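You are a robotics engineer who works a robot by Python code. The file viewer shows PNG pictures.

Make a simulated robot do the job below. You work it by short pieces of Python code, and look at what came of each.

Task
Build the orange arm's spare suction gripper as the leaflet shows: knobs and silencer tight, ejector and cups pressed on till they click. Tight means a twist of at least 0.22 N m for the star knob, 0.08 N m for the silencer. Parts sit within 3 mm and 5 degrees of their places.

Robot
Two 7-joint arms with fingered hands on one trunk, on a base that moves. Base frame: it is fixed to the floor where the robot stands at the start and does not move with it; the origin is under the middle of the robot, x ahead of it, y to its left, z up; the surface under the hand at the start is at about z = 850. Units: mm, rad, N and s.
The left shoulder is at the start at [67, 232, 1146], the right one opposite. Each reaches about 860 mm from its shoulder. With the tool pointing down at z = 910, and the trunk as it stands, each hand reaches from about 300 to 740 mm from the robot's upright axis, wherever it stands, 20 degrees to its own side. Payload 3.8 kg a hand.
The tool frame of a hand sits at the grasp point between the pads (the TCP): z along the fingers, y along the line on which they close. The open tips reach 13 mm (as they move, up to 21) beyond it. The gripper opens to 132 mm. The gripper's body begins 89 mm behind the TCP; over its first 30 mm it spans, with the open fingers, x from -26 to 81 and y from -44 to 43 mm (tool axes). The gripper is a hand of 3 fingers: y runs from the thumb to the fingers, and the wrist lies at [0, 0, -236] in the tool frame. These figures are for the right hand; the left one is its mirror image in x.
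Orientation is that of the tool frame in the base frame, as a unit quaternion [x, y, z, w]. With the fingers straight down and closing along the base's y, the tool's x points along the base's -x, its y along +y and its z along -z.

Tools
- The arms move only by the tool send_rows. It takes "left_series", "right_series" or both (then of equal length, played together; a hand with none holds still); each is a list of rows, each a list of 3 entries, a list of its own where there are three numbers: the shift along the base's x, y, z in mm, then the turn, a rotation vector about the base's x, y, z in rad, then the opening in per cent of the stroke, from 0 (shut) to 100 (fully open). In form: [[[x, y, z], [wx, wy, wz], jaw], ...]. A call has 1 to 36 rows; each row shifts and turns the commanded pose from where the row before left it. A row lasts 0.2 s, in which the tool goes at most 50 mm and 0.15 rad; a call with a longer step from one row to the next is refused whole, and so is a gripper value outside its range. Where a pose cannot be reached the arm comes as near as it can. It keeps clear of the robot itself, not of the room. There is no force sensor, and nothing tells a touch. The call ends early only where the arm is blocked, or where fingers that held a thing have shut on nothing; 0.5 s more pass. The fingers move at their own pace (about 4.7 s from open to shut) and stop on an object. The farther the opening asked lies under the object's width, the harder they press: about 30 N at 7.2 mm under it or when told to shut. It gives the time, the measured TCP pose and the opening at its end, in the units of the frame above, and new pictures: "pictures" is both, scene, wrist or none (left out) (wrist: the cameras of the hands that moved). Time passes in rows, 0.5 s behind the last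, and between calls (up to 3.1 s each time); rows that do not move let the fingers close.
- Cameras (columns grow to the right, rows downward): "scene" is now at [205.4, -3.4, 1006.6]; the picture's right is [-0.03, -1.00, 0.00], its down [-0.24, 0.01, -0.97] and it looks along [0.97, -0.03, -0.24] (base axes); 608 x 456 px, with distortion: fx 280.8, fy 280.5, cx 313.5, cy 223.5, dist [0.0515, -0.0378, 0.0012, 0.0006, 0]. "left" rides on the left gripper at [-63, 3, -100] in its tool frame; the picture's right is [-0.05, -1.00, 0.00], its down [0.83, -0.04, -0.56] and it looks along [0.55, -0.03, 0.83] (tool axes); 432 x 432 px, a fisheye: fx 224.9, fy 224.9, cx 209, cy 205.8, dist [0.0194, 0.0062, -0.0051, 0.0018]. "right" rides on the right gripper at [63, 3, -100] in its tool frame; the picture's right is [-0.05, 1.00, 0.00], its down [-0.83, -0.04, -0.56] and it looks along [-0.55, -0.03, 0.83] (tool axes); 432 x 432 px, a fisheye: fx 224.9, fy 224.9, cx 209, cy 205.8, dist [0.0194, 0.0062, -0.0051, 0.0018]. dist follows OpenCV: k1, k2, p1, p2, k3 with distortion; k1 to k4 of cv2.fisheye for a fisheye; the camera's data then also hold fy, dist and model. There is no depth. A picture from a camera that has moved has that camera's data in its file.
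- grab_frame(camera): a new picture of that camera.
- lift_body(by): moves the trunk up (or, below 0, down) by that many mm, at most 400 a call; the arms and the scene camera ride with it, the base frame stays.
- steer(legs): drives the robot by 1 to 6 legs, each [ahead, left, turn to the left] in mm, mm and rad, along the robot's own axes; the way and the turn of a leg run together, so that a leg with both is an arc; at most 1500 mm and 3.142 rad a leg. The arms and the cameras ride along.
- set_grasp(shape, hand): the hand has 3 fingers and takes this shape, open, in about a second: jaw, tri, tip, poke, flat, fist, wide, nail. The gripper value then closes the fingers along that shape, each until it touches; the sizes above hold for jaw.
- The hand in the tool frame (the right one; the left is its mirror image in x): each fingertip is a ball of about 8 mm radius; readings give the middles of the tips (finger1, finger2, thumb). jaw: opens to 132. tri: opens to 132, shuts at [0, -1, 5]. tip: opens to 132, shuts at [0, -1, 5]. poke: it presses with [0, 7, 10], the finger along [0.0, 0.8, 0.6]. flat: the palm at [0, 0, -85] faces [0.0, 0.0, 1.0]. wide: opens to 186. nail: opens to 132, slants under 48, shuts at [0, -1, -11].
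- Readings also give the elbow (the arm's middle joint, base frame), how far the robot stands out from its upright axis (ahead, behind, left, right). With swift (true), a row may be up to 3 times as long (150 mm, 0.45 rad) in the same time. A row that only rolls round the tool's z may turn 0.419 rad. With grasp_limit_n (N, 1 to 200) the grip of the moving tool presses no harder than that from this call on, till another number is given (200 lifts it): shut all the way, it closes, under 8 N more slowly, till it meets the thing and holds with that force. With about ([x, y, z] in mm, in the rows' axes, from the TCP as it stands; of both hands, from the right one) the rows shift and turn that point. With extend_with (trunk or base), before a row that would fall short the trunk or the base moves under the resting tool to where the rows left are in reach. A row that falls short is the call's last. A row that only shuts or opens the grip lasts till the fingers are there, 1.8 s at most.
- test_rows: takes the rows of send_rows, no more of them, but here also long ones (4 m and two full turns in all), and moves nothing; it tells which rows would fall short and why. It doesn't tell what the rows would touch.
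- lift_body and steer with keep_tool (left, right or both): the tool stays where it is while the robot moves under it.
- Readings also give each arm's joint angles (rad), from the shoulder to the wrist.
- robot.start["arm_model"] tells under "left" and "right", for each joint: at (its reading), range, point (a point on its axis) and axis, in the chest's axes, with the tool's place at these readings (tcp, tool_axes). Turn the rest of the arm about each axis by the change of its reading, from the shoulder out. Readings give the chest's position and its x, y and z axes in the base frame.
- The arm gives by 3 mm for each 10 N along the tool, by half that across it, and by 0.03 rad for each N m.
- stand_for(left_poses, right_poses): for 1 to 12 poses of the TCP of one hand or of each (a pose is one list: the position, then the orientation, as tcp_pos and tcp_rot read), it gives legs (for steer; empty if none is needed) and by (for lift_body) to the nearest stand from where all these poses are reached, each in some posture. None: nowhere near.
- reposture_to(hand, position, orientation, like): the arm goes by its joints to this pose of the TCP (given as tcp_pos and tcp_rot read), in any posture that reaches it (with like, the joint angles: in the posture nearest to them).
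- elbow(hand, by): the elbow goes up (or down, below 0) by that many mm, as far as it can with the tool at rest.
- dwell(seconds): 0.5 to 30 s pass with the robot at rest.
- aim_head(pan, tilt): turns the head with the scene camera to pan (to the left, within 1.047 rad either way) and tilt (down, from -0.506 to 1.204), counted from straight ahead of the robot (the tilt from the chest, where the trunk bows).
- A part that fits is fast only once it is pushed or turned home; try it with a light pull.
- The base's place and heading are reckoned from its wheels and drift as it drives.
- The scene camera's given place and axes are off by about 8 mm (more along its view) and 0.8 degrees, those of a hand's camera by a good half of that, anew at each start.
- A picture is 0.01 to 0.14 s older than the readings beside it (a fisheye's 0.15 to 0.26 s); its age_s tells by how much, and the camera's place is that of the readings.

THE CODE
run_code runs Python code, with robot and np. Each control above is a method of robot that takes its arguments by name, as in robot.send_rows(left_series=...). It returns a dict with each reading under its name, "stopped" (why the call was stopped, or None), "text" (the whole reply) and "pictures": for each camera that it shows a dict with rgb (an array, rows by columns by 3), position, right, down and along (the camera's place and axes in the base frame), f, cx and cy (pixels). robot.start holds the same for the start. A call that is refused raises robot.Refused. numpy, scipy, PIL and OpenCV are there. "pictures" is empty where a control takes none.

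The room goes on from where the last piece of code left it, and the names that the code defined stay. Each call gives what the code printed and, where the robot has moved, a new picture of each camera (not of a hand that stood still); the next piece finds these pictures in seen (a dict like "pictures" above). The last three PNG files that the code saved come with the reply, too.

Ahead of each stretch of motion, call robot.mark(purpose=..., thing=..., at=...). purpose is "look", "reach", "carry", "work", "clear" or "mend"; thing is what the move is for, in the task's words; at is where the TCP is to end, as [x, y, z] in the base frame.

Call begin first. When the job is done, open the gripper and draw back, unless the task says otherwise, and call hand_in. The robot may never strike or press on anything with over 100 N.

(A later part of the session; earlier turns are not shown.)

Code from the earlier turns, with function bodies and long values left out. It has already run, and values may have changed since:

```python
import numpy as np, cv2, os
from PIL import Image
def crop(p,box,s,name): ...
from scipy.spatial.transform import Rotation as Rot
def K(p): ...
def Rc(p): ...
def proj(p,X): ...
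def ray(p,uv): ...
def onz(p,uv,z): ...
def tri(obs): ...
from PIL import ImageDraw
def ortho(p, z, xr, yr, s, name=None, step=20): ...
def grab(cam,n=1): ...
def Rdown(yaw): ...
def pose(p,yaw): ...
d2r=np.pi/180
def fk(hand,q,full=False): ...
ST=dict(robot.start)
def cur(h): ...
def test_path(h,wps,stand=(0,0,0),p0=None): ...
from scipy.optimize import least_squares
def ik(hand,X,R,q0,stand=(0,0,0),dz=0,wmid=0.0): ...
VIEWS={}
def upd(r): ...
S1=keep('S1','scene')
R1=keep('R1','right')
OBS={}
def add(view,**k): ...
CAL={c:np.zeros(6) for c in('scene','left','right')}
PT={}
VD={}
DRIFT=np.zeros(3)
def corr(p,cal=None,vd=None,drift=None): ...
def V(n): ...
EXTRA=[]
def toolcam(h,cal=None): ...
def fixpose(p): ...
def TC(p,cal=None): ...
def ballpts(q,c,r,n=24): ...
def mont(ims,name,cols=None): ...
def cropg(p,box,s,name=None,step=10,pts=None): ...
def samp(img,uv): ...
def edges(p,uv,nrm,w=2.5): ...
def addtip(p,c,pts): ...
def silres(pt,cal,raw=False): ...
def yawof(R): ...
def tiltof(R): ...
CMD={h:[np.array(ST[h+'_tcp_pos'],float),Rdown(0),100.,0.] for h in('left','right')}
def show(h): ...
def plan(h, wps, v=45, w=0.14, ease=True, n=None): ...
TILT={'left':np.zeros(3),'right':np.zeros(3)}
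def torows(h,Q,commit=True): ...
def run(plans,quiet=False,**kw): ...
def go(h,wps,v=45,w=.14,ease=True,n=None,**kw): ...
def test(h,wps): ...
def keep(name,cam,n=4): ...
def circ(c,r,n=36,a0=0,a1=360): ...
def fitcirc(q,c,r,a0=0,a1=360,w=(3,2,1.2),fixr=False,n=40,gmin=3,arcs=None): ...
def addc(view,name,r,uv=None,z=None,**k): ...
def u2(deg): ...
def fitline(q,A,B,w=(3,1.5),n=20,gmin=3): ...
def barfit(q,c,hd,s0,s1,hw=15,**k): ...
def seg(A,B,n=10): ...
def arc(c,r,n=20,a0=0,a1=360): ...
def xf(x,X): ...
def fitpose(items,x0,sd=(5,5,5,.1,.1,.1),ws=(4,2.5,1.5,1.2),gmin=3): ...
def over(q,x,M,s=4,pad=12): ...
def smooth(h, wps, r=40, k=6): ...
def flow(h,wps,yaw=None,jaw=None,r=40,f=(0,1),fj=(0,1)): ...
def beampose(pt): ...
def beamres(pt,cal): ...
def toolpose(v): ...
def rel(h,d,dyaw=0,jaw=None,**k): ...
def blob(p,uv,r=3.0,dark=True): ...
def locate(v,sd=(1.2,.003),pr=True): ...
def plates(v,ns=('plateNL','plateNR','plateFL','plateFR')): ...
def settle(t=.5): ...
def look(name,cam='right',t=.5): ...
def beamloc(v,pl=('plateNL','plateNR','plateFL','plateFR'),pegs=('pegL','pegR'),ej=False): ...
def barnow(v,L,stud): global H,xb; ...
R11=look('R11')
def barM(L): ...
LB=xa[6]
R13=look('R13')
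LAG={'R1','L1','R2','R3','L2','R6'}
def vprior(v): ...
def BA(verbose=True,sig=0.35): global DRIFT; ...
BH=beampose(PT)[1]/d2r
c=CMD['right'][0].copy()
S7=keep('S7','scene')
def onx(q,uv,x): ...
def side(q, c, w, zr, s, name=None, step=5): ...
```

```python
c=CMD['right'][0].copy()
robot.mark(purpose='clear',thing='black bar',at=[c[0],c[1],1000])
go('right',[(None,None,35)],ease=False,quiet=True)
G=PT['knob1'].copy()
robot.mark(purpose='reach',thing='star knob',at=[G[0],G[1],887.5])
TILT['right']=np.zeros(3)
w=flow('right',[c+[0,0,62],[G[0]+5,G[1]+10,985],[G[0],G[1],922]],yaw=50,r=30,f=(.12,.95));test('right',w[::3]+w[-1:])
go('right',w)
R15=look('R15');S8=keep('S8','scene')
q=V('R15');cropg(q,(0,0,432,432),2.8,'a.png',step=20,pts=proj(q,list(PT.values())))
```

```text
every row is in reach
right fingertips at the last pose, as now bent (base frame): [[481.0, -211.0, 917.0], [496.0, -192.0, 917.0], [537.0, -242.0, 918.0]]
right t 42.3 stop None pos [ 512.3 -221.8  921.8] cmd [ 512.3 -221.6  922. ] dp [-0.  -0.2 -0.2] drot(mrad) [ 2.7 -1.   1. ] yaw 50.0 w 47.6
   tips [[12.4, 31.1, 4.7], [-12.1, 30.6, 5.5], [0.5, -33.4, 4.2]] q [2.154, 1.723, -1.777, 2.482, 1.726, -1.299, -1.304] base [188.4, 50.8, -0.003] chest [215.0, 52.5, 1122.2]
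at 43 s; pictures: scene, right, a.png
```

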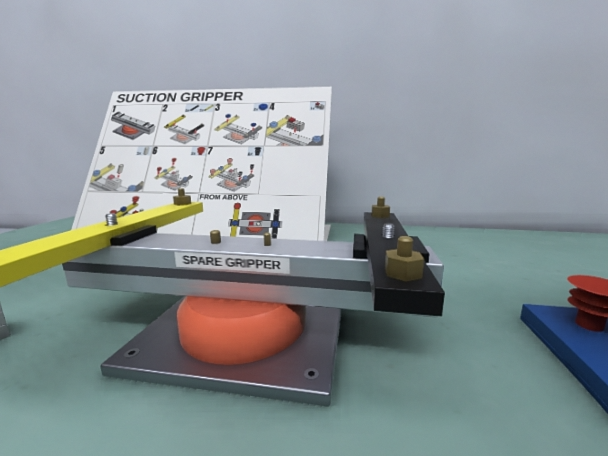

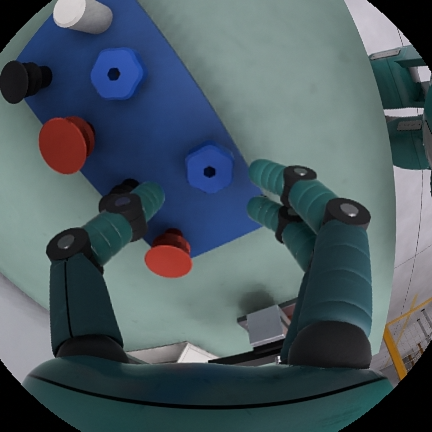

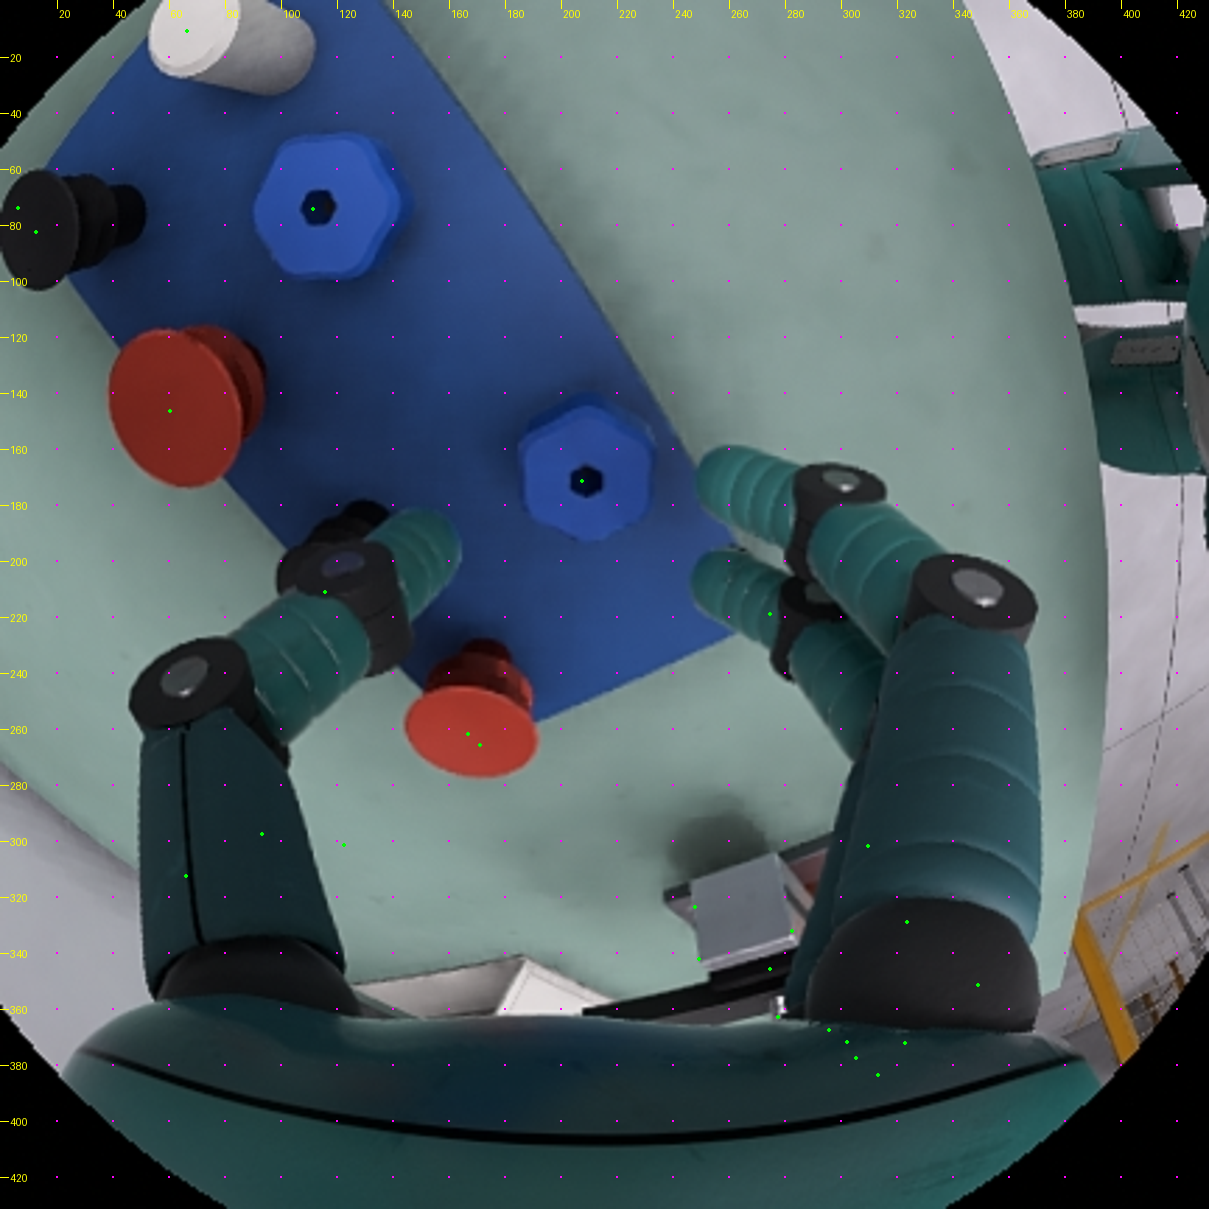

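```python
for k in [k for k in PT if k.startswith('beam')]: del PT[k]
addc('R15','knob1',4,(209.1,171.5));addc('R15','knob2',4,(113,73.6));addc('R15','red1',20);addc('R15','red2',20);addc('R15','blk2',15,arcs=[(-10,200)]);addc('R15','sil',11,arcs=[(-60,160)],w=(2,1.2))
BA(['knob1','knob2','red1','red2','blk1','blk2','sil','studL','studR','pegL','pegR']);BH=beampose(PT)[1]/d2r
for v in('R8','R9','R10','R11','R13','R14','R15'): print(v,toolpose(v)[0]-VIEWS[v]['cmd'][0],1000*(toolpose(v)[1]*VIEWS[v]['cmd'][1].inv()).as_rotvec())
q=V('R15')
mont([ortho(q,PT[n][2],(PT[n][0]-25,PT[n][0]+25),(PT[n][1]-25,PT[n][1]+25),12,step=5) for n in('knob1','knob2')],'a.png')
test('right',[([512,-221,887],None,None),([512,-221,990],None,None),([631,204,990],150,None),([631,204,972],150,None),([631,204,970],-170,None)])
```

```text
R15 knob1 [ 511.8 -220.6  890. ] r 3.96 res 0.14 40 [209.  171.7]
R15 knob2 [ 508.4 -309.   890. ] r 4.06 res 0.13 40 [113.3  73.7]
R15 red1 [ 588.2 -188.1  902. ] r 20.07 res 0.13 40 [167.7 262.2]
R15 red2 [ 565.8 -306.8  901.5] r 20.12 res 0.08 40 [ 60.8 146.7]
R15 blk2 [ 554.6 -366.2  901.5] r 15.1 res 0.06 39 [12.7 81.9]
R15 sil [ 493.2 -354.7  904.3] r 11.11 res 0.08 40 [68.2  8.7]
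scene [ 9.68  4.29 -3.13] [-6.3 -8.8 -2.2] sd [1.  1.3 0.9] [3.4 2.3 2.1]
left [-1.93 -1.38  3.3 ] [-2.4 -0.6  2.6] sd [0.5 0.4 0.6] [2.6 2.4 1.8]
right [ 1.6   3.04 -3.51] [  6.1  -3.7 -10.4] sd [0.3 0.3 0.6] [1.5 1.3 1.2]
drift [-0.775  0.147 -0.001] cost 52.94969548382088 243
knob1 [ 512.3 -221.4  890.1] [0.5 0.5 0.8] {}
knob2 [ 509.2 -309.5  890.1] [0.6 0.5 0.9] {}
red1 [ 588.  -189.1  902.2] [0.5 0.4 0.7] {}
red2 [ 566.1 -307.2  901.6] [0.7 0.5 0.9] {}
blk1 [ 577.4 -248.2  901.9] [0.7 0.5 0.9] {}
blk2 [ 555.  -366.3  901.6] [0.7 0.7 0.9] {}
pegL [614.3 113.3 940.4] [0.4 0.3 0.6] {}
pegR [606.3  70.1 940.4] [0.4 0.3 0.6] {}
studR [589.5 -21.5 951.6] [0.4 0.4 0.7] {}
studL [631.2 204.6 951.5] [0.4 0.3 0.7] {}
sil [ 493.9 -354.9  904.4] [0.6 0.8 1.2] {}
R8 [0.7   0.114 0.328] [3.447 3.036 3.68 ]
R9 [ 0.773 -0.596 -0.63 ] [4.746 2.788 3.187]
R10 [0.464 0.502 0.914] [ 1.439  1.142 -2.093]
R11 [ 0.725 -0.211 -0.195] [-3.18   0.776  2.972]
R13 [-0.068 -1.192  0.152] [-3.791  0.407 -2.28 ]
R14 [ 0.698 -0.353 -0.548] [-1.594 -2.48   3.236]
R15 [ 0.613 -0.636 -0.139] [ 3.259 -0.813  1.136]
every row is in reach
right fingertips at the last pose, as now bent (base frame): [[648.0, 175.0, 965.0], [624.0, 171.0, 965.0], [625.0, 236.0, 966.0]]
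at 43 s; pictures: scene, a.png
```

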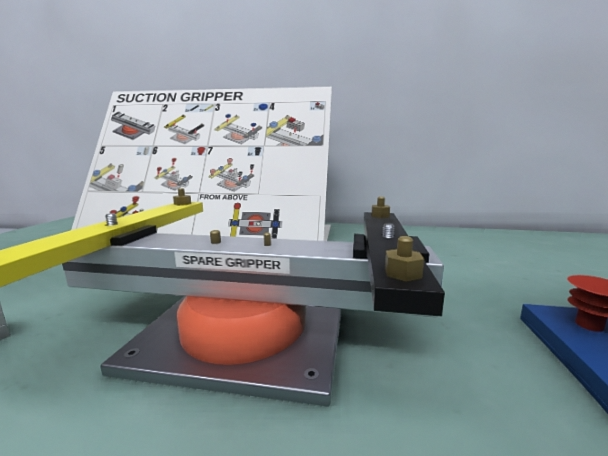

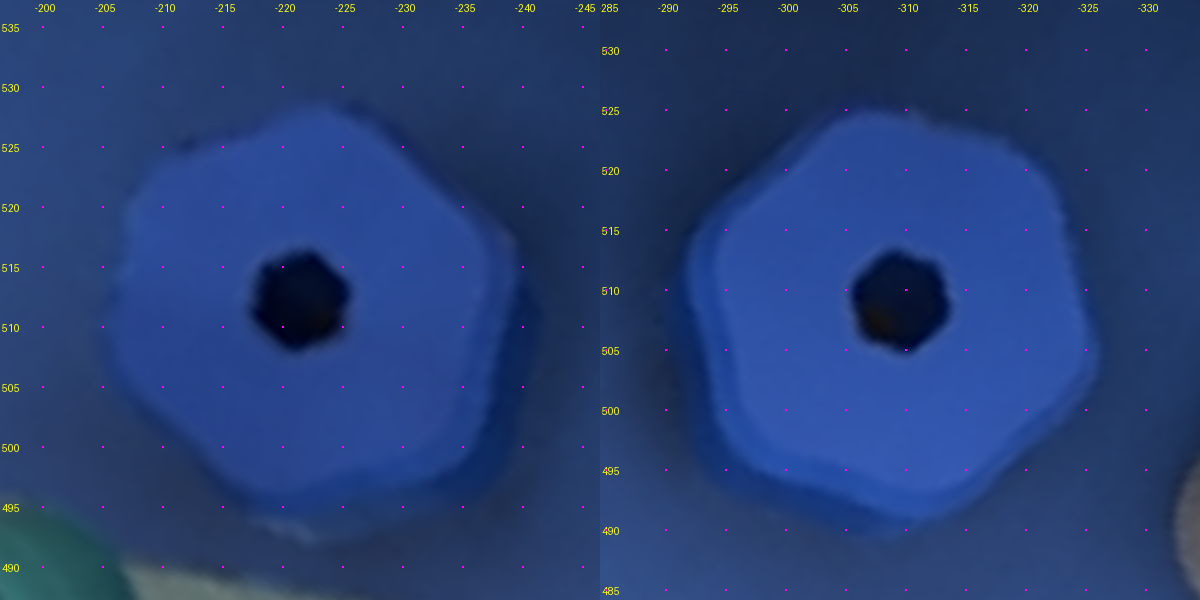

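```python
G=PT['knob1']+[-.5,.4,0]
go('right',[([G[0],G[1],887.8],52,None)],v=20,quiet=True)
go('right',[(None,None,0)],ease=False,grasp_limit_n=20)
R16=keep('R16','right')
assert 26<ST['right_width']<36
T=np.r_[PT['studL'][:2]-[.6,0],979]
robot.mark(purpose='carry',thing='star knob',at=[T[0],T[1],972])
go('right',flow('right',[[G[0],G[1],945],[548,-100,1008],T+[-8,-30,27],T],yaw=150,r=40,f=(.06,.93)))
R17=look('R17');S9=keep('S9','scene')
q=V('R17');cropg(q,(0,0,432,432),2.8,'a.png',step=20,pts=proj(q,list(PT.values())))
mont([cropg(R16,(150,140,270,260),5),cropg(R17,(150,140,270,260),5),cropg(S9,(50,140,170,260),5)],'b.png')
```

```text
right t 45.6 stop None pos [ 511.8 -220.8  887.6] cmd [ 511.8 -221.   887.8] dp [ 0.   0.2 -0.2] drot(mrad) [1.8 0.9 1.8] yaw 52.0 w 29.6
   tips [[12.1, 21.5, 4.7], [-11.6, 21.9, 3.7], [0.1, -21.6, 2.7]] q [2.122, 1.681, -1.887, 2.491, 1.604, -1.204, -1.295] base [188.4, 50.8, -0.003] chest [214.4, 52.6, 1121.7]
right t 49.3 stop None pos [630.2 204.9 979.6] cmd [630.6 204.6 979. ] dp [-0.4  0.3  0.6] drot(mrad) [-2.4 -1.4 -0.3] yaw 150.0 w 29.5
   tips [[12.1, 21.5, 4.7], [-12.4, 22.0, 5.4], [0.1, -21.6, 2.7]] q [2.293, 0.274, -1.496, 1.223, 1.948, -1.478, -2.789] base [188.4, 50.8, -0.003] chest [215.2, 52.4, 1122.2]
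at 50 s; pictures: scene, right, a.png, b.png
```

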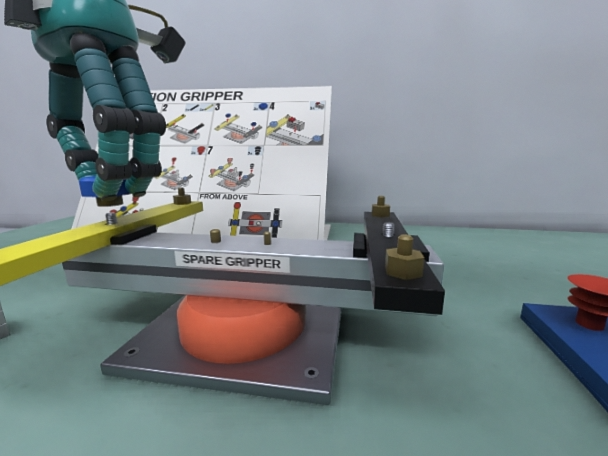

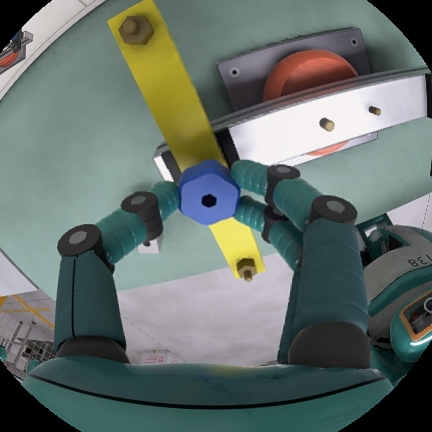

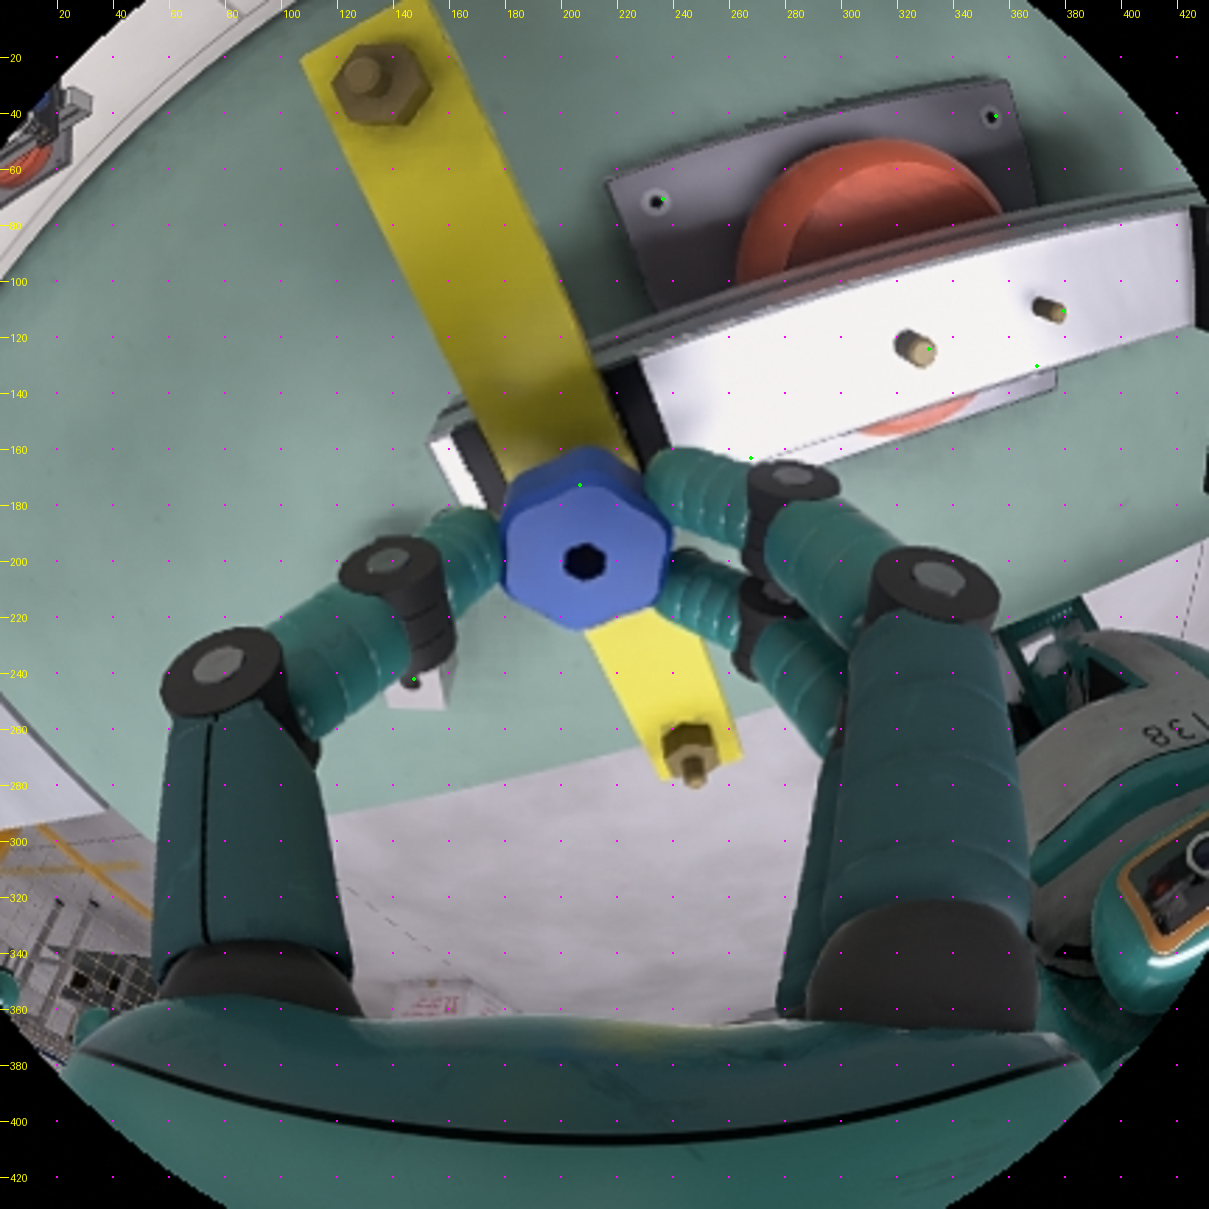

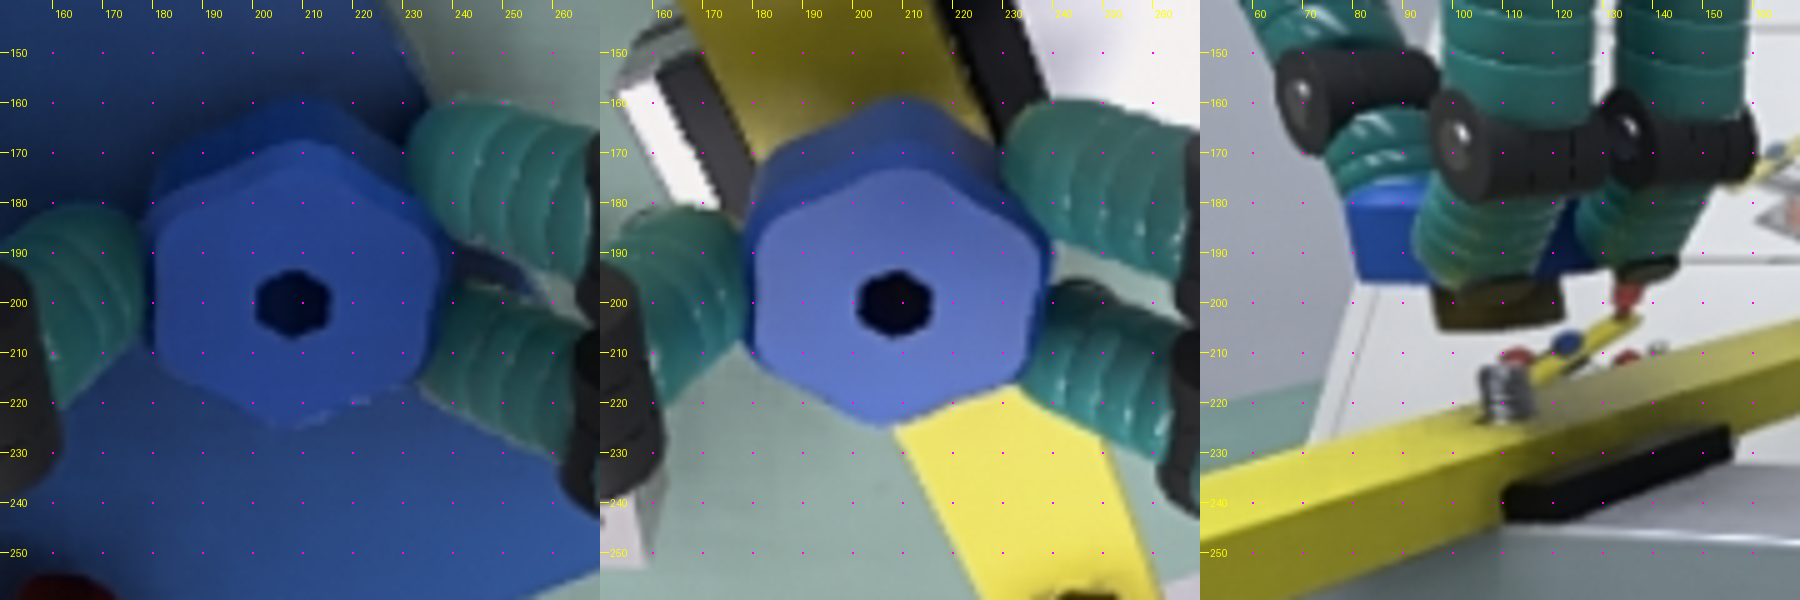

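```python
beamloc('R17',pl=('plateFL','plateFR'))
BA(['studL','studR','pegL','pegR']);BH=beampose(PT)[1]/d2r
def resid(vs):
    for v in vs: print(v,toolpose(v)[0]-VIEWS[v]['cmd'][0],1000*(toolpose(v)[1]*VIEWS[v]['cmd'][1].inv()).as_rotvec())
resid(('R8','R9','R10','R11','R13','R14','R15','R17'))
def inhand(v,r,z,c=(0,0),**k):
    c,r_,e,E=fitcirc(TC(VIEWS[v]),[c[0],c[1],z],r,**k);tp,tR=toolpose(v);W_=tp+tR.apply(c);print(v,'in hand',c.round(2),'r',round(r_,2),'res',round(e,2),'world',W_.round(2));return c,W_
inhand('R16',4,-2.3);kc,W_=inhand('R17',4,-2.3);print('need',PT['studL']-W_)
def sceneloc(v,ns=('plateNL','plateNR'),extra={}):
    # place the scene picture by its shift against S1 on fixed landmarks
    p=VIEWS[v];g=lambda a:cv2.cvtColor(a,cv2.COLOR_RGB2GRAY).astype(np.float32);A=g(S1['rgb']);B=g(p['rgb']);q1=V('S1')
    n=u2(BH);c=np.r_[beampose(PT)[0],0]-20*n;X=[];U=[]
    L=[((185,260),None),((232,263),None),((280,266),None),((132,353),861.7),((311,373),861.7),((104,367),861.7),((329,394),861.7)]
    for (u,w),z in L:
        r=ray(q1,(u,w))[0];Xw=onz(q1,(u,w),z) if z else q1['position']+r*((c-q1['position'])@n)/(r@n)
        M=cv2.matchTemplate(B[w-17:w+18,u-17:u+18],A[w-10:w+11,u-10:u+11],cv2.TM_CCOEFF_NORMED);j,i=np.unravel_index(M.argmax(),M.shape)
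        if M.max()<.75 or min(i,j)==0 or max(i,j)==14: continue
        du=(M[j,i-1]-M[j,i+1])/(2*(M[j,i-1]-2*M[j,i]+M[j,i+1]));dv=(M[j-1,i]-M[j+1,i])/(2*(M[j-1,i]-2*M[j,i]+M[j+1,i]))
        X.append(Xw);U.append((u+i-7+du,w+j-7+dv))
    s=least_squares(lambda d:np.r_[(proj(corr(p,vd=d),X)-U).ravel()/.2,d/([1]*3+[.003]*3)],np.zeros(6),loss='soft_l1',x_scale='jac');VD[v]=s.x;print(v,len(X),s.x,abs(s.fun[:-6]).max()*.2);return V(v)
side(sceneloc('S9'),PT['studL'],30,(925,995),12,'a.png')
```

```text
R17 vd [ 0.1  -2.2  -0.38] [-0.6 -0.1 -0.8] {'plateFL': 0.2, 'plateFR': 0.1}
R17 pegL [614.3 113.2 940.4] r 4 res 0.1 37 [329.1 125.5]
R17 pegR [606.3  69.9 940.4] r 3 res 0.16 38 [377.6 111.5]
R17 vd [ 0.08 -2.11 -0.48] [-1.  -0.3 -1.1] {'plateFL': 0.3, 'plateFR': 0.1, 'pegL': 0.0, 'pegR': 0.1}
scene [ 8.34  4.42 -3.42] [-6.6 -7.1 -2. ] sd [1.  1.3 0.9] [3.4 2.3 2. ]
left [-1.77 -1.44  3.42] [-2.4 -1.8  2.8] sd [0.5 0.4 0.6] [2.5 2.4 1.8]
right [ 1.91  2.87 -3.45] [ 6.4 -4.4 -9.4] sd [0.3 0.3 0.5] [1.4 1.2 1.2]
drift [-1.136  1.157 -0.002] cost 49.85249906068765 251
pegL [614.1 114.2 940.3] [0.3 0.3 0.6] {}
pegR [606.   71.  940.3] [0.3 0.3 0.6] {}
studR [589.1 -20.5 951.5] [0.4 0.3 0.6] {}
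studL [631.1 205.5 951.4] [0.3 0.3 0.6] {}
R8 [0.672 0.612 0.314] [3.821 3.025 3.616]
R9 [ 0.731 -0.049 -0.632] [4.934 2.743 3.181]
R10 [0.414 1.064 0.914] [ 1.555  1.068 -2.088]
R11 [ 0.616 -0.09  -0.216] [-3.15   0.818  2.95 ]
R13 [-0.32  -0.58   0.233] [-3.73   0.425 -1.911]
R14 [ 0.371  0.2   -0.437] [-1.383 -2.54   3.213]
R15 [ 0.334 -0.034 -0.179] [ 3.794 -0.77   1.075]
R17 [-0.407 -0.724  0.284] [-2.536 -0.73  -1.853]
R16 in hand [-1.14  0.97 -2.3 ] r 4.09 res 0.11 world [ 511.73 -219.31  889.9 ]
R17 in hand [-1.17  1.14 -2.3 ] r 4.08 res 0.06 world [628.61 203.48 981.58]
need [  2.455   2.001 -30.157]
S9 7 [ 0.491  0.086 -0.22  -0.001 -0.     0.   ] 0.7262219051031025
at 50 s; pictures: a.png
```

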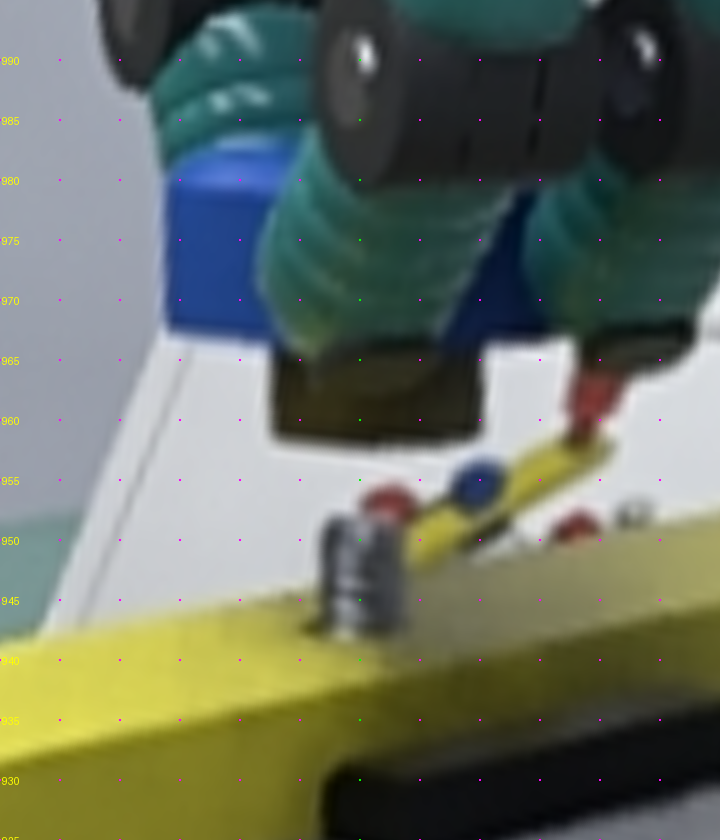

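```python
c=CMD['right'][0].copy()
go('right',[(c+[1.8,2.4,-4.5],None,None),(c+[1.8,2.4,-9.5],None,None)],v=3)
R18=look('R18');S10=keep('S10','scene')
beamloc('R18',pl=('plateFL','plateFR'));resid(['R18']);kc,W_=inhand('R18',4,-3.2);print('need',PT['studL']-W_)
side(sceneloc('S10'),PT['studL'],30,(925,995),12,'a.png')
```

```text
right t 51.1 stop None pos [632.2 207.2 968.4] cmd [632.4 207.  969.5] dp [-0.2  0.2 -1.1] drot(mrad) [-2.4 -1.4 -0.3] yaw 150.0 w 29.5
   tips [[12.1, 21.5, 4.7], [-12.4, 22.0, 5.4], [0.1, -21.6, 2.7]] q [2.276, 0.262, -1.501, 1.215, 1.934, -1.466, -2.789] base [188.4, 50.8, -0.003] chest [215.2, 52.6, 1122.2]
R18 vd [-0.31 -1.2   0.13] [-0.8  0.2 -1.1] {'plateFL': 0.1, 'plateFR': 0.1}
R18 pegL [614.3 114.3 940.3] r 4 res 0.06 36 [339.5 130.2]
R18 pegR [606.1  71.2 940.3] r 3 res 0.2 37 [388.8 115.8]
R18 vd [-0.37 -1.2   0.37] [-0.5 -0.1 -1. ] {'plateFL': 0.1, 'plateFR': 0.1, 'pegL': 0.1, 'pegR': 0.0}
R18 [-0.674 -0.995 -0.733] [-2.944 -1.511 -1.265]
R18 in hand [-0.63  1.17 -3.2 ] r 4.04 res 0.1 world [630.6  205.31 971.97]
need [  0.468   0.166 -20.541]
S10 7 [ 0.492  0.011 -0.223 -0.001 -0.     0.   ] 0.7381453002597027
at 52 s; pictures: scene, right, a.png
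```

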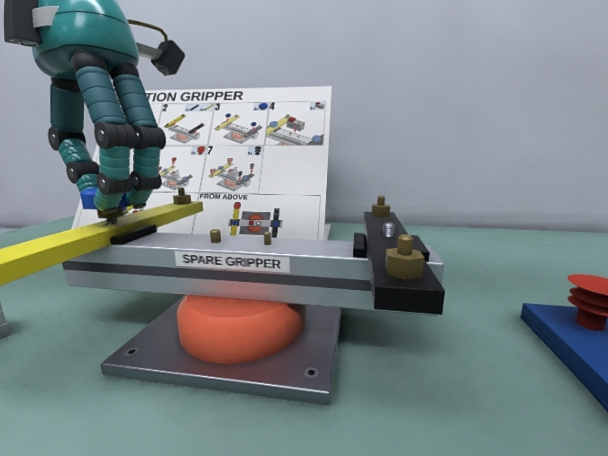

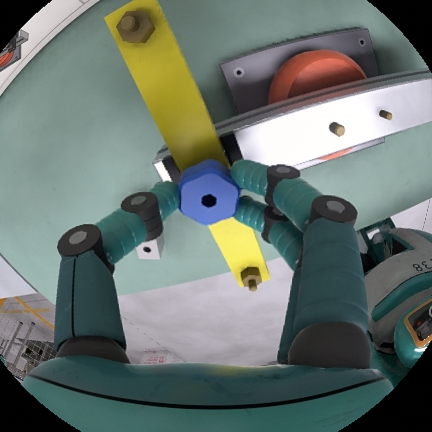

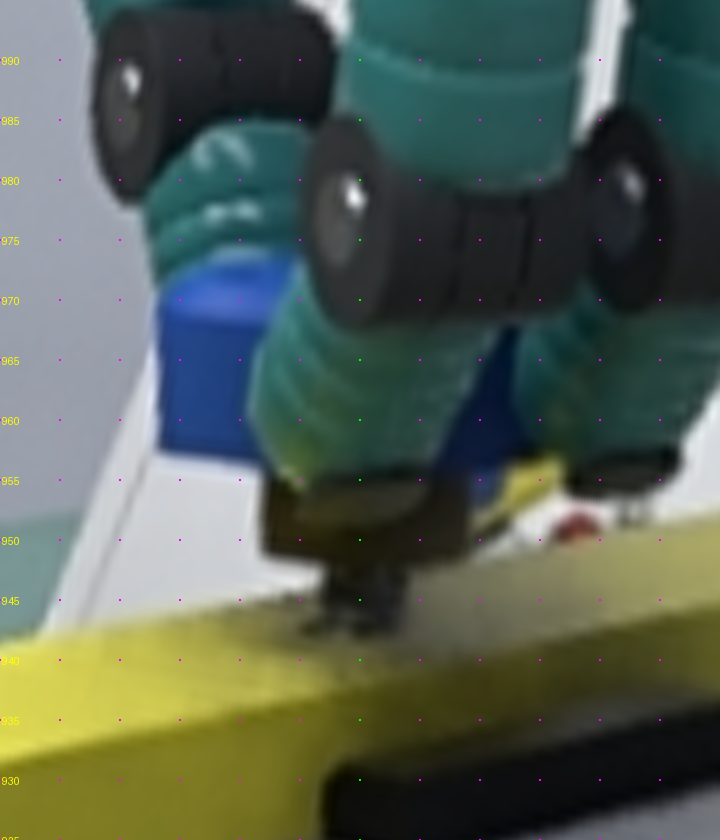

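```python
def twist(h,deg,dz=0,ctr=(0,0),w=.36,dxy=(0,0),zprof=None,jaw=None,**kw):
    p,R,j,y=CMD[h];ax=p+Rdown(y).apply([ctr[0],ctr[1],0])
    Q=plan(h,[(None,y/d2r+deg,None)],w=w);f=(Q[:,3]-y)/(deg*d2r)
    for i in range(len(Q)):
        Q[i,:3]=ax-Rdown(Q[i,3]).apply([ctr[0],ctr[1],0])+[dxy[0]*min(1,4*f[i]),dxy[1]*min(1,4*f[i]),dz*f[i] if zprof is None else np.interp(f[i],*zprof)]
    if jaw is not None: Q[:,4]=jaw
    try: return run({h:Q},**kw)
    except robot.Refused as e:
        print('refused:',e);return run({h:Q},swift=True,**kw)
c=CMD['right'][0]
robot.mark(purpose='work',thing='star knob',at=[c[0],c[1],964])
twist('right',-160,ctr=(-.5,1.1),zprof=([0,.15,1],[0,-1.8,-2.8]))
R19=look('R19');S11=keep('S11','scene')
beamloc('R19',pl=('plateNL','plateNR'),pegs=());resid(['R19']);kc,W_=inhand('R19',4,-3.2);print('need',PT['studL']-W_)
mont([side(sceneloc('S11'),PT['studL'],30,(925,995),10),cropg(R19,(150,140,270,260),6)],'a.png')
```

```text
right t 54.1 stop None pos [629.7 203.9 966.6] cmd [630.7 205.3 966.7] dp [-1.  -1.4 -0.1] drot(mrad) [-2.2 -1.8  0.3] yaw -10.0 w 29.5
   tips [[12.1, 21.5, 4.7], [-12.2, 21.4, 5.4], [0.1, -21.6, 2.7]] q [2.492, 0.246, -1.845, 1.236, 2.286, -1.237, -0.122] base [188.4, 50.9, -0.003] chest [215.5, 52.4, 1121.6]
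R19 vd [0.75 0.81 0.42] [-0.3 -0.2  0.2] {'plateNL': 0.2, 'plateNR': 0.1}
R19 vd [0.75 0.81 0.42] [-0.3 -0.2  0.2] {'plateNL': 0.2, 'plateNR': 0.1}
R19 [-0.196 -0.59   0.323] [ 1.524 -2.352  2.445]
R19 in hand [-0.73  0.98 -3.2 ] r 4.1 res 0.12 world [631.43 205.54 970.23]
need [ -0.364  -0.059 -18.8  ]
S11 7 [ 0.65  -0.228  0.047 -0.     0.002  0.002] 0.9843311274505595
at 55 s; pictures: scene, right, a.png
```

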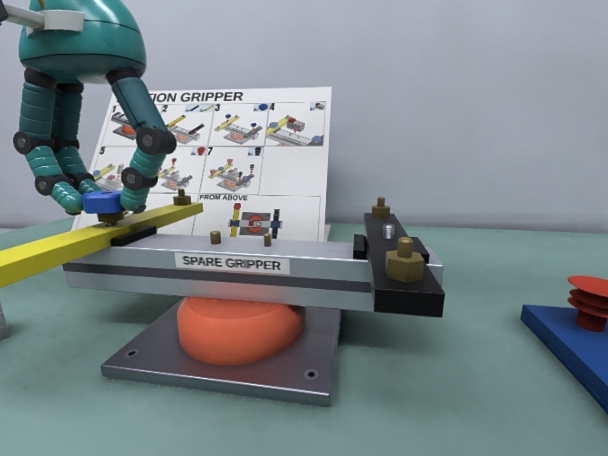

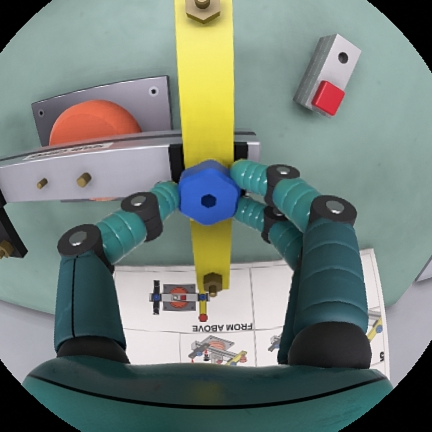

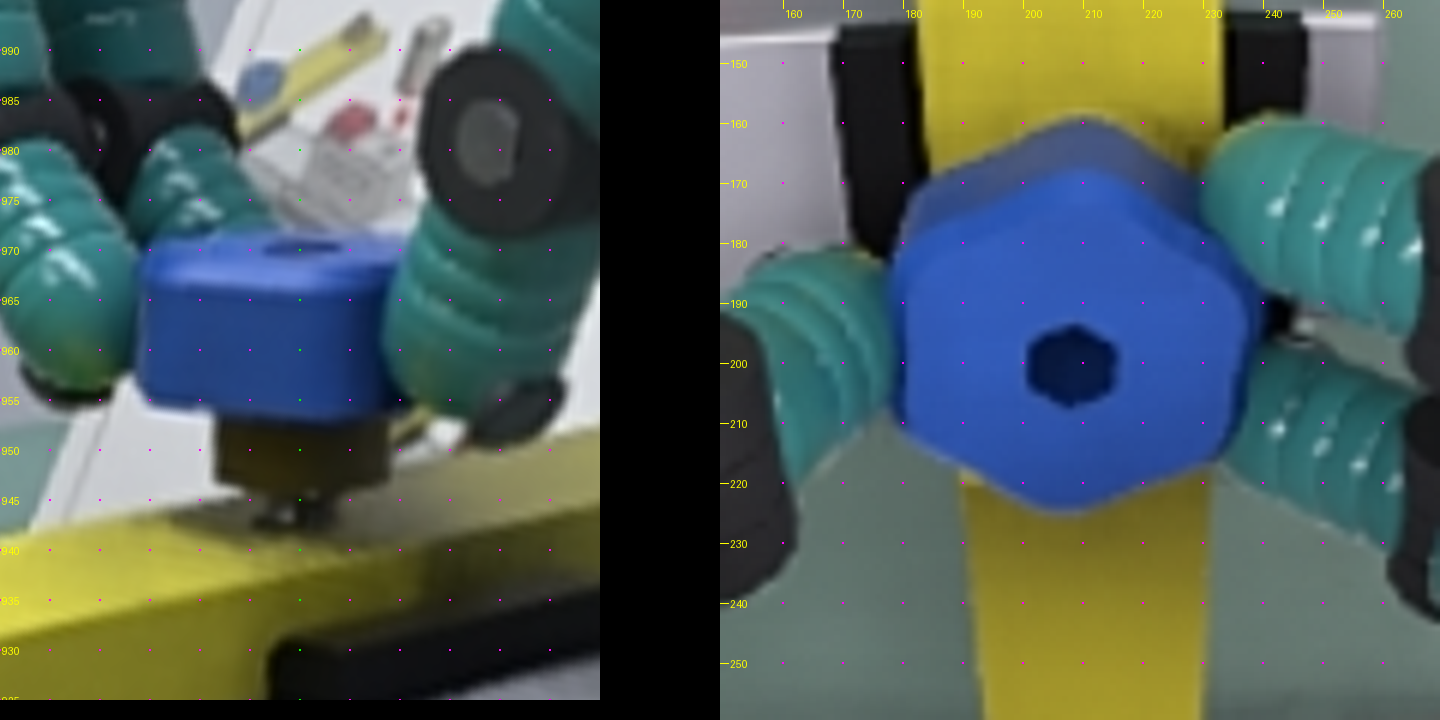

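```python
twist('right',-170,ctr=(-.5,1.1),dz=-1.0)
R20=look('R20');S12=keep('S12','scene')
beamloc('R20',pl=('plateFL','plateFR'));resid(['R20']);kc,W_=inhand('R20',4,-3.2);print('need',PT['studL']-W_)
mont([side(sceneloc('S12'),PT['studL'],30,(925,995),10),cropg(R20,(150,140,270,260),6)],'a.png')
```

```text
right t 57.1 stop None pos [631.4 207.9 966.3] cmd [631.9 207.4 965.7] dp [-0.5  0.5  0.6] drot(mrad) [-6. -2. -8.] yaw -180.0 w 29.5
   tips [[12.1, 21.5, 4.7], [-12.2, 21.4, 5.4], [0.1, -21.6, 2.7]] q [2.602, 0.19, -2.021, 1.211, 2.501, -1.159, 2.74] base [188.4, 50.8, -0.003] chest [214.8, 52.7, 1119.9]
R20 vd [ 0.23 -1.14 -0.1 ] [-0.2 -0.2 -0.2] {'plateFL': 0.1, 'plateFR': 0.1}
R20 pegL [614.1 114.2 940.3] r 4 res 0.08 24 [333.2 194.4]
R20 pegR [605.9  70.8 940.3] r 3 res 0.18 37 [373.6 201.7]
R20 vd [ 0.18 -1.14 -0.18] [-0.2 -0.5 -0.3] {'plateFL': 0.1, 'plateFR': 0.0, 'pegL': 0.1, 'pegR': 0.1}
R20 [-0.348 -0.63   0.32 ] [-6.248 -0.534 -4.302]
R20 in hand [-0.75  0.96 -3.2 ] r 4.06 res 0.11 world [630.82 205.82 969.23]
need [  0.244  -0.347 -17.798]
S12 7 [ 0.485  0.151 -0.067 -0.001  0.     0.   ] 0.5395180191906661
at 58 s; pictures: scene, right, a.png
```

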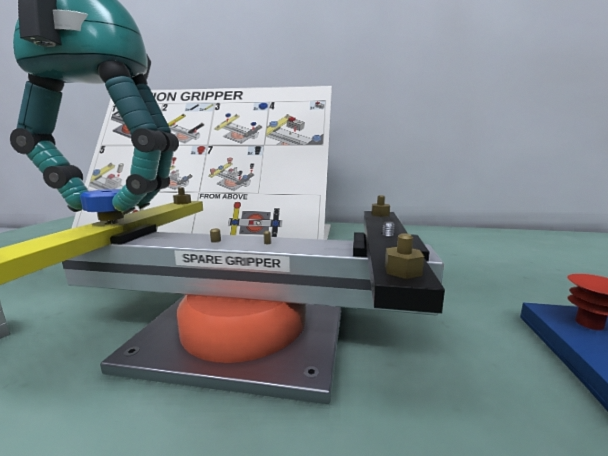

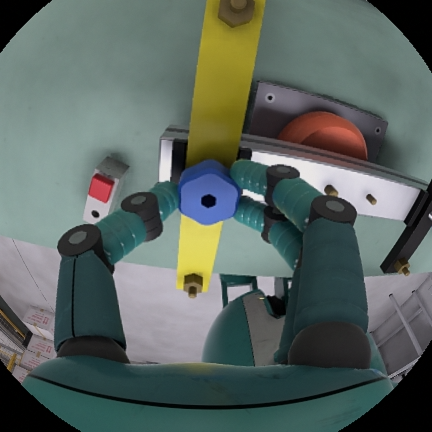

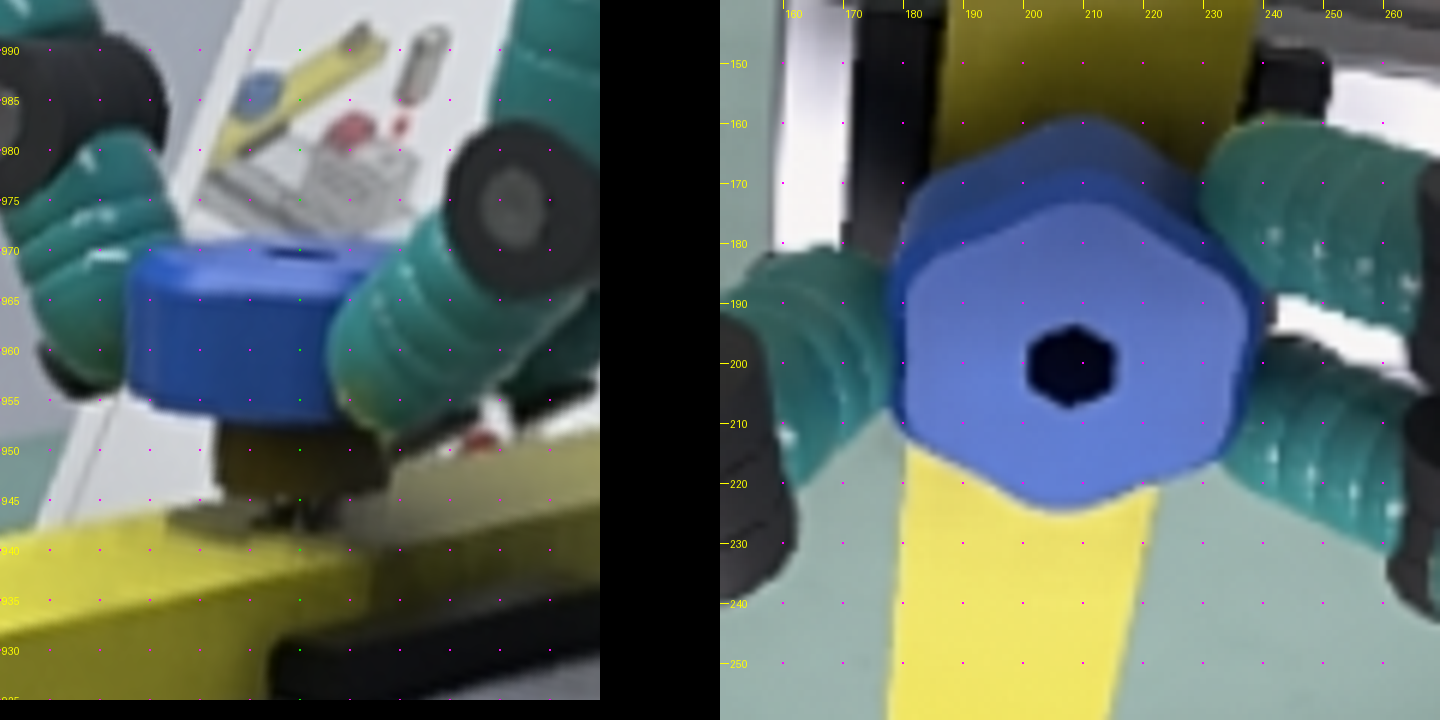

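```python
def hexang(q,c,r0=12.5,r1=17):
    # direction of the knob's corners from the 6-fold pattern of its socket and top outline
    out=[]
    for a,b in((3.3,4.8),(r0,r1)):
        t=np.arange(0,360,2.);I=np.mean([samp(q['rgb'],proj(q,circ(c,r,180)))[:,2] for r in np.linspace(a,b,6)],0)
        out.append(np.angle((I*np.exp(6j*t*d2r)).sum()*(-1 if a<5 else 1))/6/d2r)
    return np.round(out,1)
def knobstate(v,s,stud,z=-3.2):
    c,_,_,_=fitcirc(TC(VIEWS[v]),[-.5,1,z],4);print(v,'c',c.round(2),'ang',hexang(TC(VIEWS[v]),c))
    return [side(sceneloc(s),PT[stud],25,(935,980),10),cropg(VIEWS[v],(165,150,255,235),5.3)]
for v in('R17','R18','R19','R20'):
    c,_,_,_=fitcirc(TC(VIEWS[v]),[-.5,1,-3.2],4);print(v,hexang(TC(VIEWS[v]),c))
def regrip(h,deg,op,ctr,dz=0,F=20):
    go(h,[(None,None,op)],ease=False,quiet=True)
    twist(h,deg,ctr=ctr,dz=dz,w=.4,quiet=True)
    go(h,[(None,None,0)],ease=False,grasp_limit_n=F)
KC=(-.5,1.0)
regrip('right',300,33,KC,dz=.8)
twist('right',-300,ctr=KC,dz=-1.2)
R21=look('R21');S13=keep('S13','scene')
mont(knobstate('R20','S12','studL')+knobstate('R21','S13','studL'),'a.png',2)
```

```text
R17 [7.5 8.7]
R18 [7.6 8.9]
R19 [7.6 6.4]
R20 [7.  9.5]
right t 63.9 stop None pos [633.4 206.3 967.1] cmd [632.5 206.5 966.5] dp [ 0.9 -0.2  0.6] drot(mrad) [-1.7  1.   2.7] yaw 120.0 w 28.5
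   tips [[11.7, 21.8, 4.7], [-11.6, 21.8, 4.9], [0.2, -21.8, 4.2]] q [2.19, 0.255, -1.382, 1.218, 1.812, -1.546, -2.244] base [188.4, 50.8, -0.003] chest [215.1, 52.5, 1121.2]
right t 67.7 stop None pos [632.4 207.9 966.5] cmd [631.9 207.4 965.3] dp [0.5 0.5 1.2] drot(mrad) [ 0. -2. -2.] yaw -180.0 w 28.7
   tips [[11.7, 21.8, 4.7], [-11.6, 21.8, 4.9], [0.2, -21.8, 4.2]] q [2.574, 0.201, -1.993, 1.215, 2.463, -1.161, 2.752] base [188.4, 50.8, -0.003] chest [214.4, 52.8, 1123.6]
R20 c [-0.75  0.96 -3.2 ] ang [7.  9.5]
S12 7 [ 0.485  0.151 -0.067 -0.001  0.     0.   ] 0.5395180191906661
R21 c [-0.79  1.11 -3.2 ] ang [ 8.1 10.8]
S13 7 [ 0.657 -0.299 -0.047  0.     0.001  0.001] 0.2445732442455153
at 68 s; pictures: scene, a.png
```

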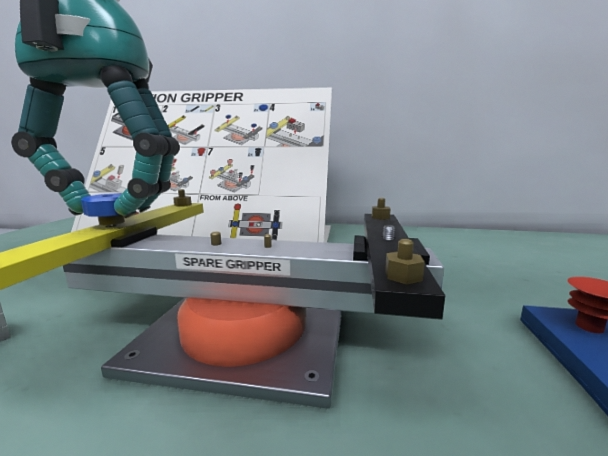

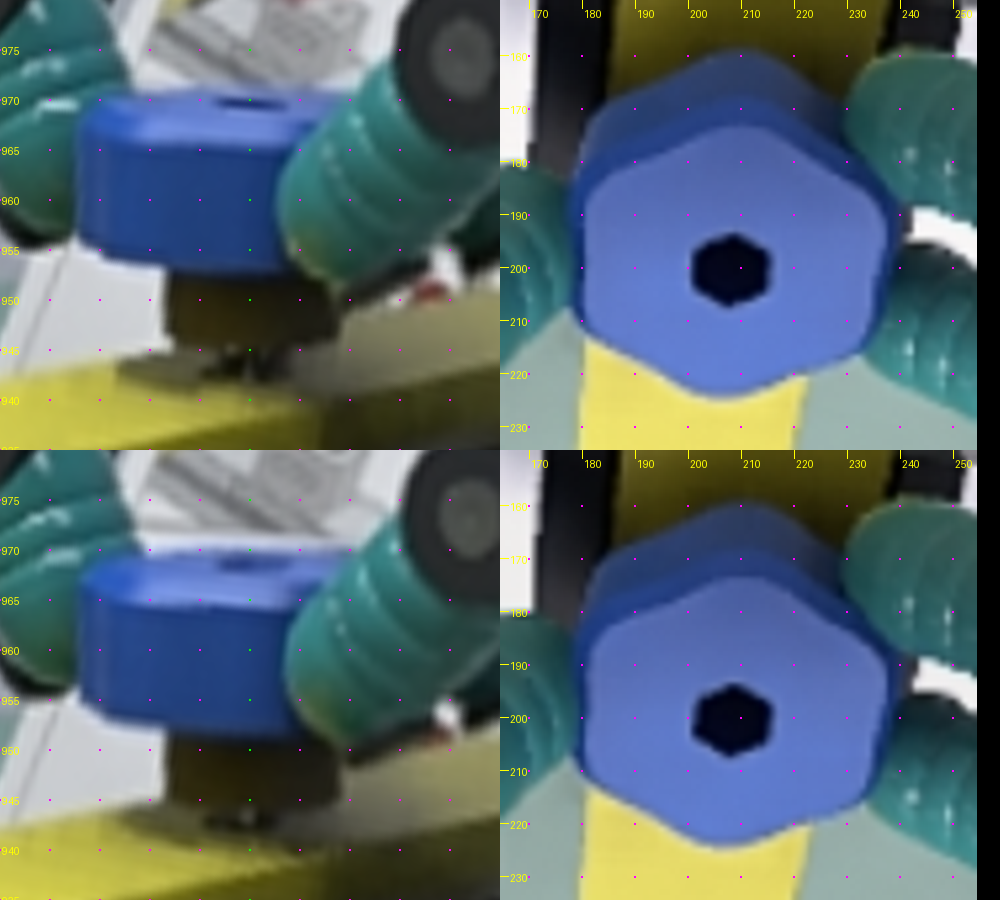

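```python
regrip('right',300,33,KC,dz=0)
twist('right',-300,ctr=KC,dz=-1.1)
R22=look('R22');S14=keep('S14','scene')
mont(knobstate('R21','S13','studL')+knobstate('R22','S14','studL'),'a.png',2)
```

```text
right t 74.6 stop None pos [632.9 207.3 964.8] cmd [632.5 206.5 965.3] dp [ 0.4  0.8 -0.5] drot(mrad) [ 3.   5.2 -0. ] yaw 120.0 w 27.7
   tips [[12.2, 20.7, 5.4], [-11.9, 20.9, 5.2], [-0.5, -22.4, 4.3]] q [2.185, 0.253, -1.384, 1.216, 1.813, -1.541, -2.243] base [188.4, 50.8, -0.003] chest [214.7, 52.8, 1123.4]
right t 78.4 stop None pos [631.2 208.  964.6] cmd [631.9 207.4 964.2] dp [-0.7  0.6  0.4] drot(mrad) [ 2.  2. -6.] yaw -180.0 w 27.6
   tips [[12.2, 20.7, 5.4], [-11.9, 20.9, 5.2], [-0.5, -22.4, 4.3]] q [2.564, 0.202, -1.981, 1.216, 2.449, -1.166, 2.765] base [188.4, 50.8, -0.003] chest [214.2, 52.9, 1123.9]
R21 c [-0.79  1.11 -3.2 ] ang [ 8.1 10.8]
S13 7 [ 0.657 -0.299 -0.047  0.     0.001  0.001] 0.2445732442455153
R22 c [-0.05  1.12 -3.2 ] ang [ 7.7 11.2]
S14 7 [ 0.011  0.116 -0.131 -0.002 -0.001 -0.   ] 0.2829365504892962
at 79 s; pictures: scene, a.png
```

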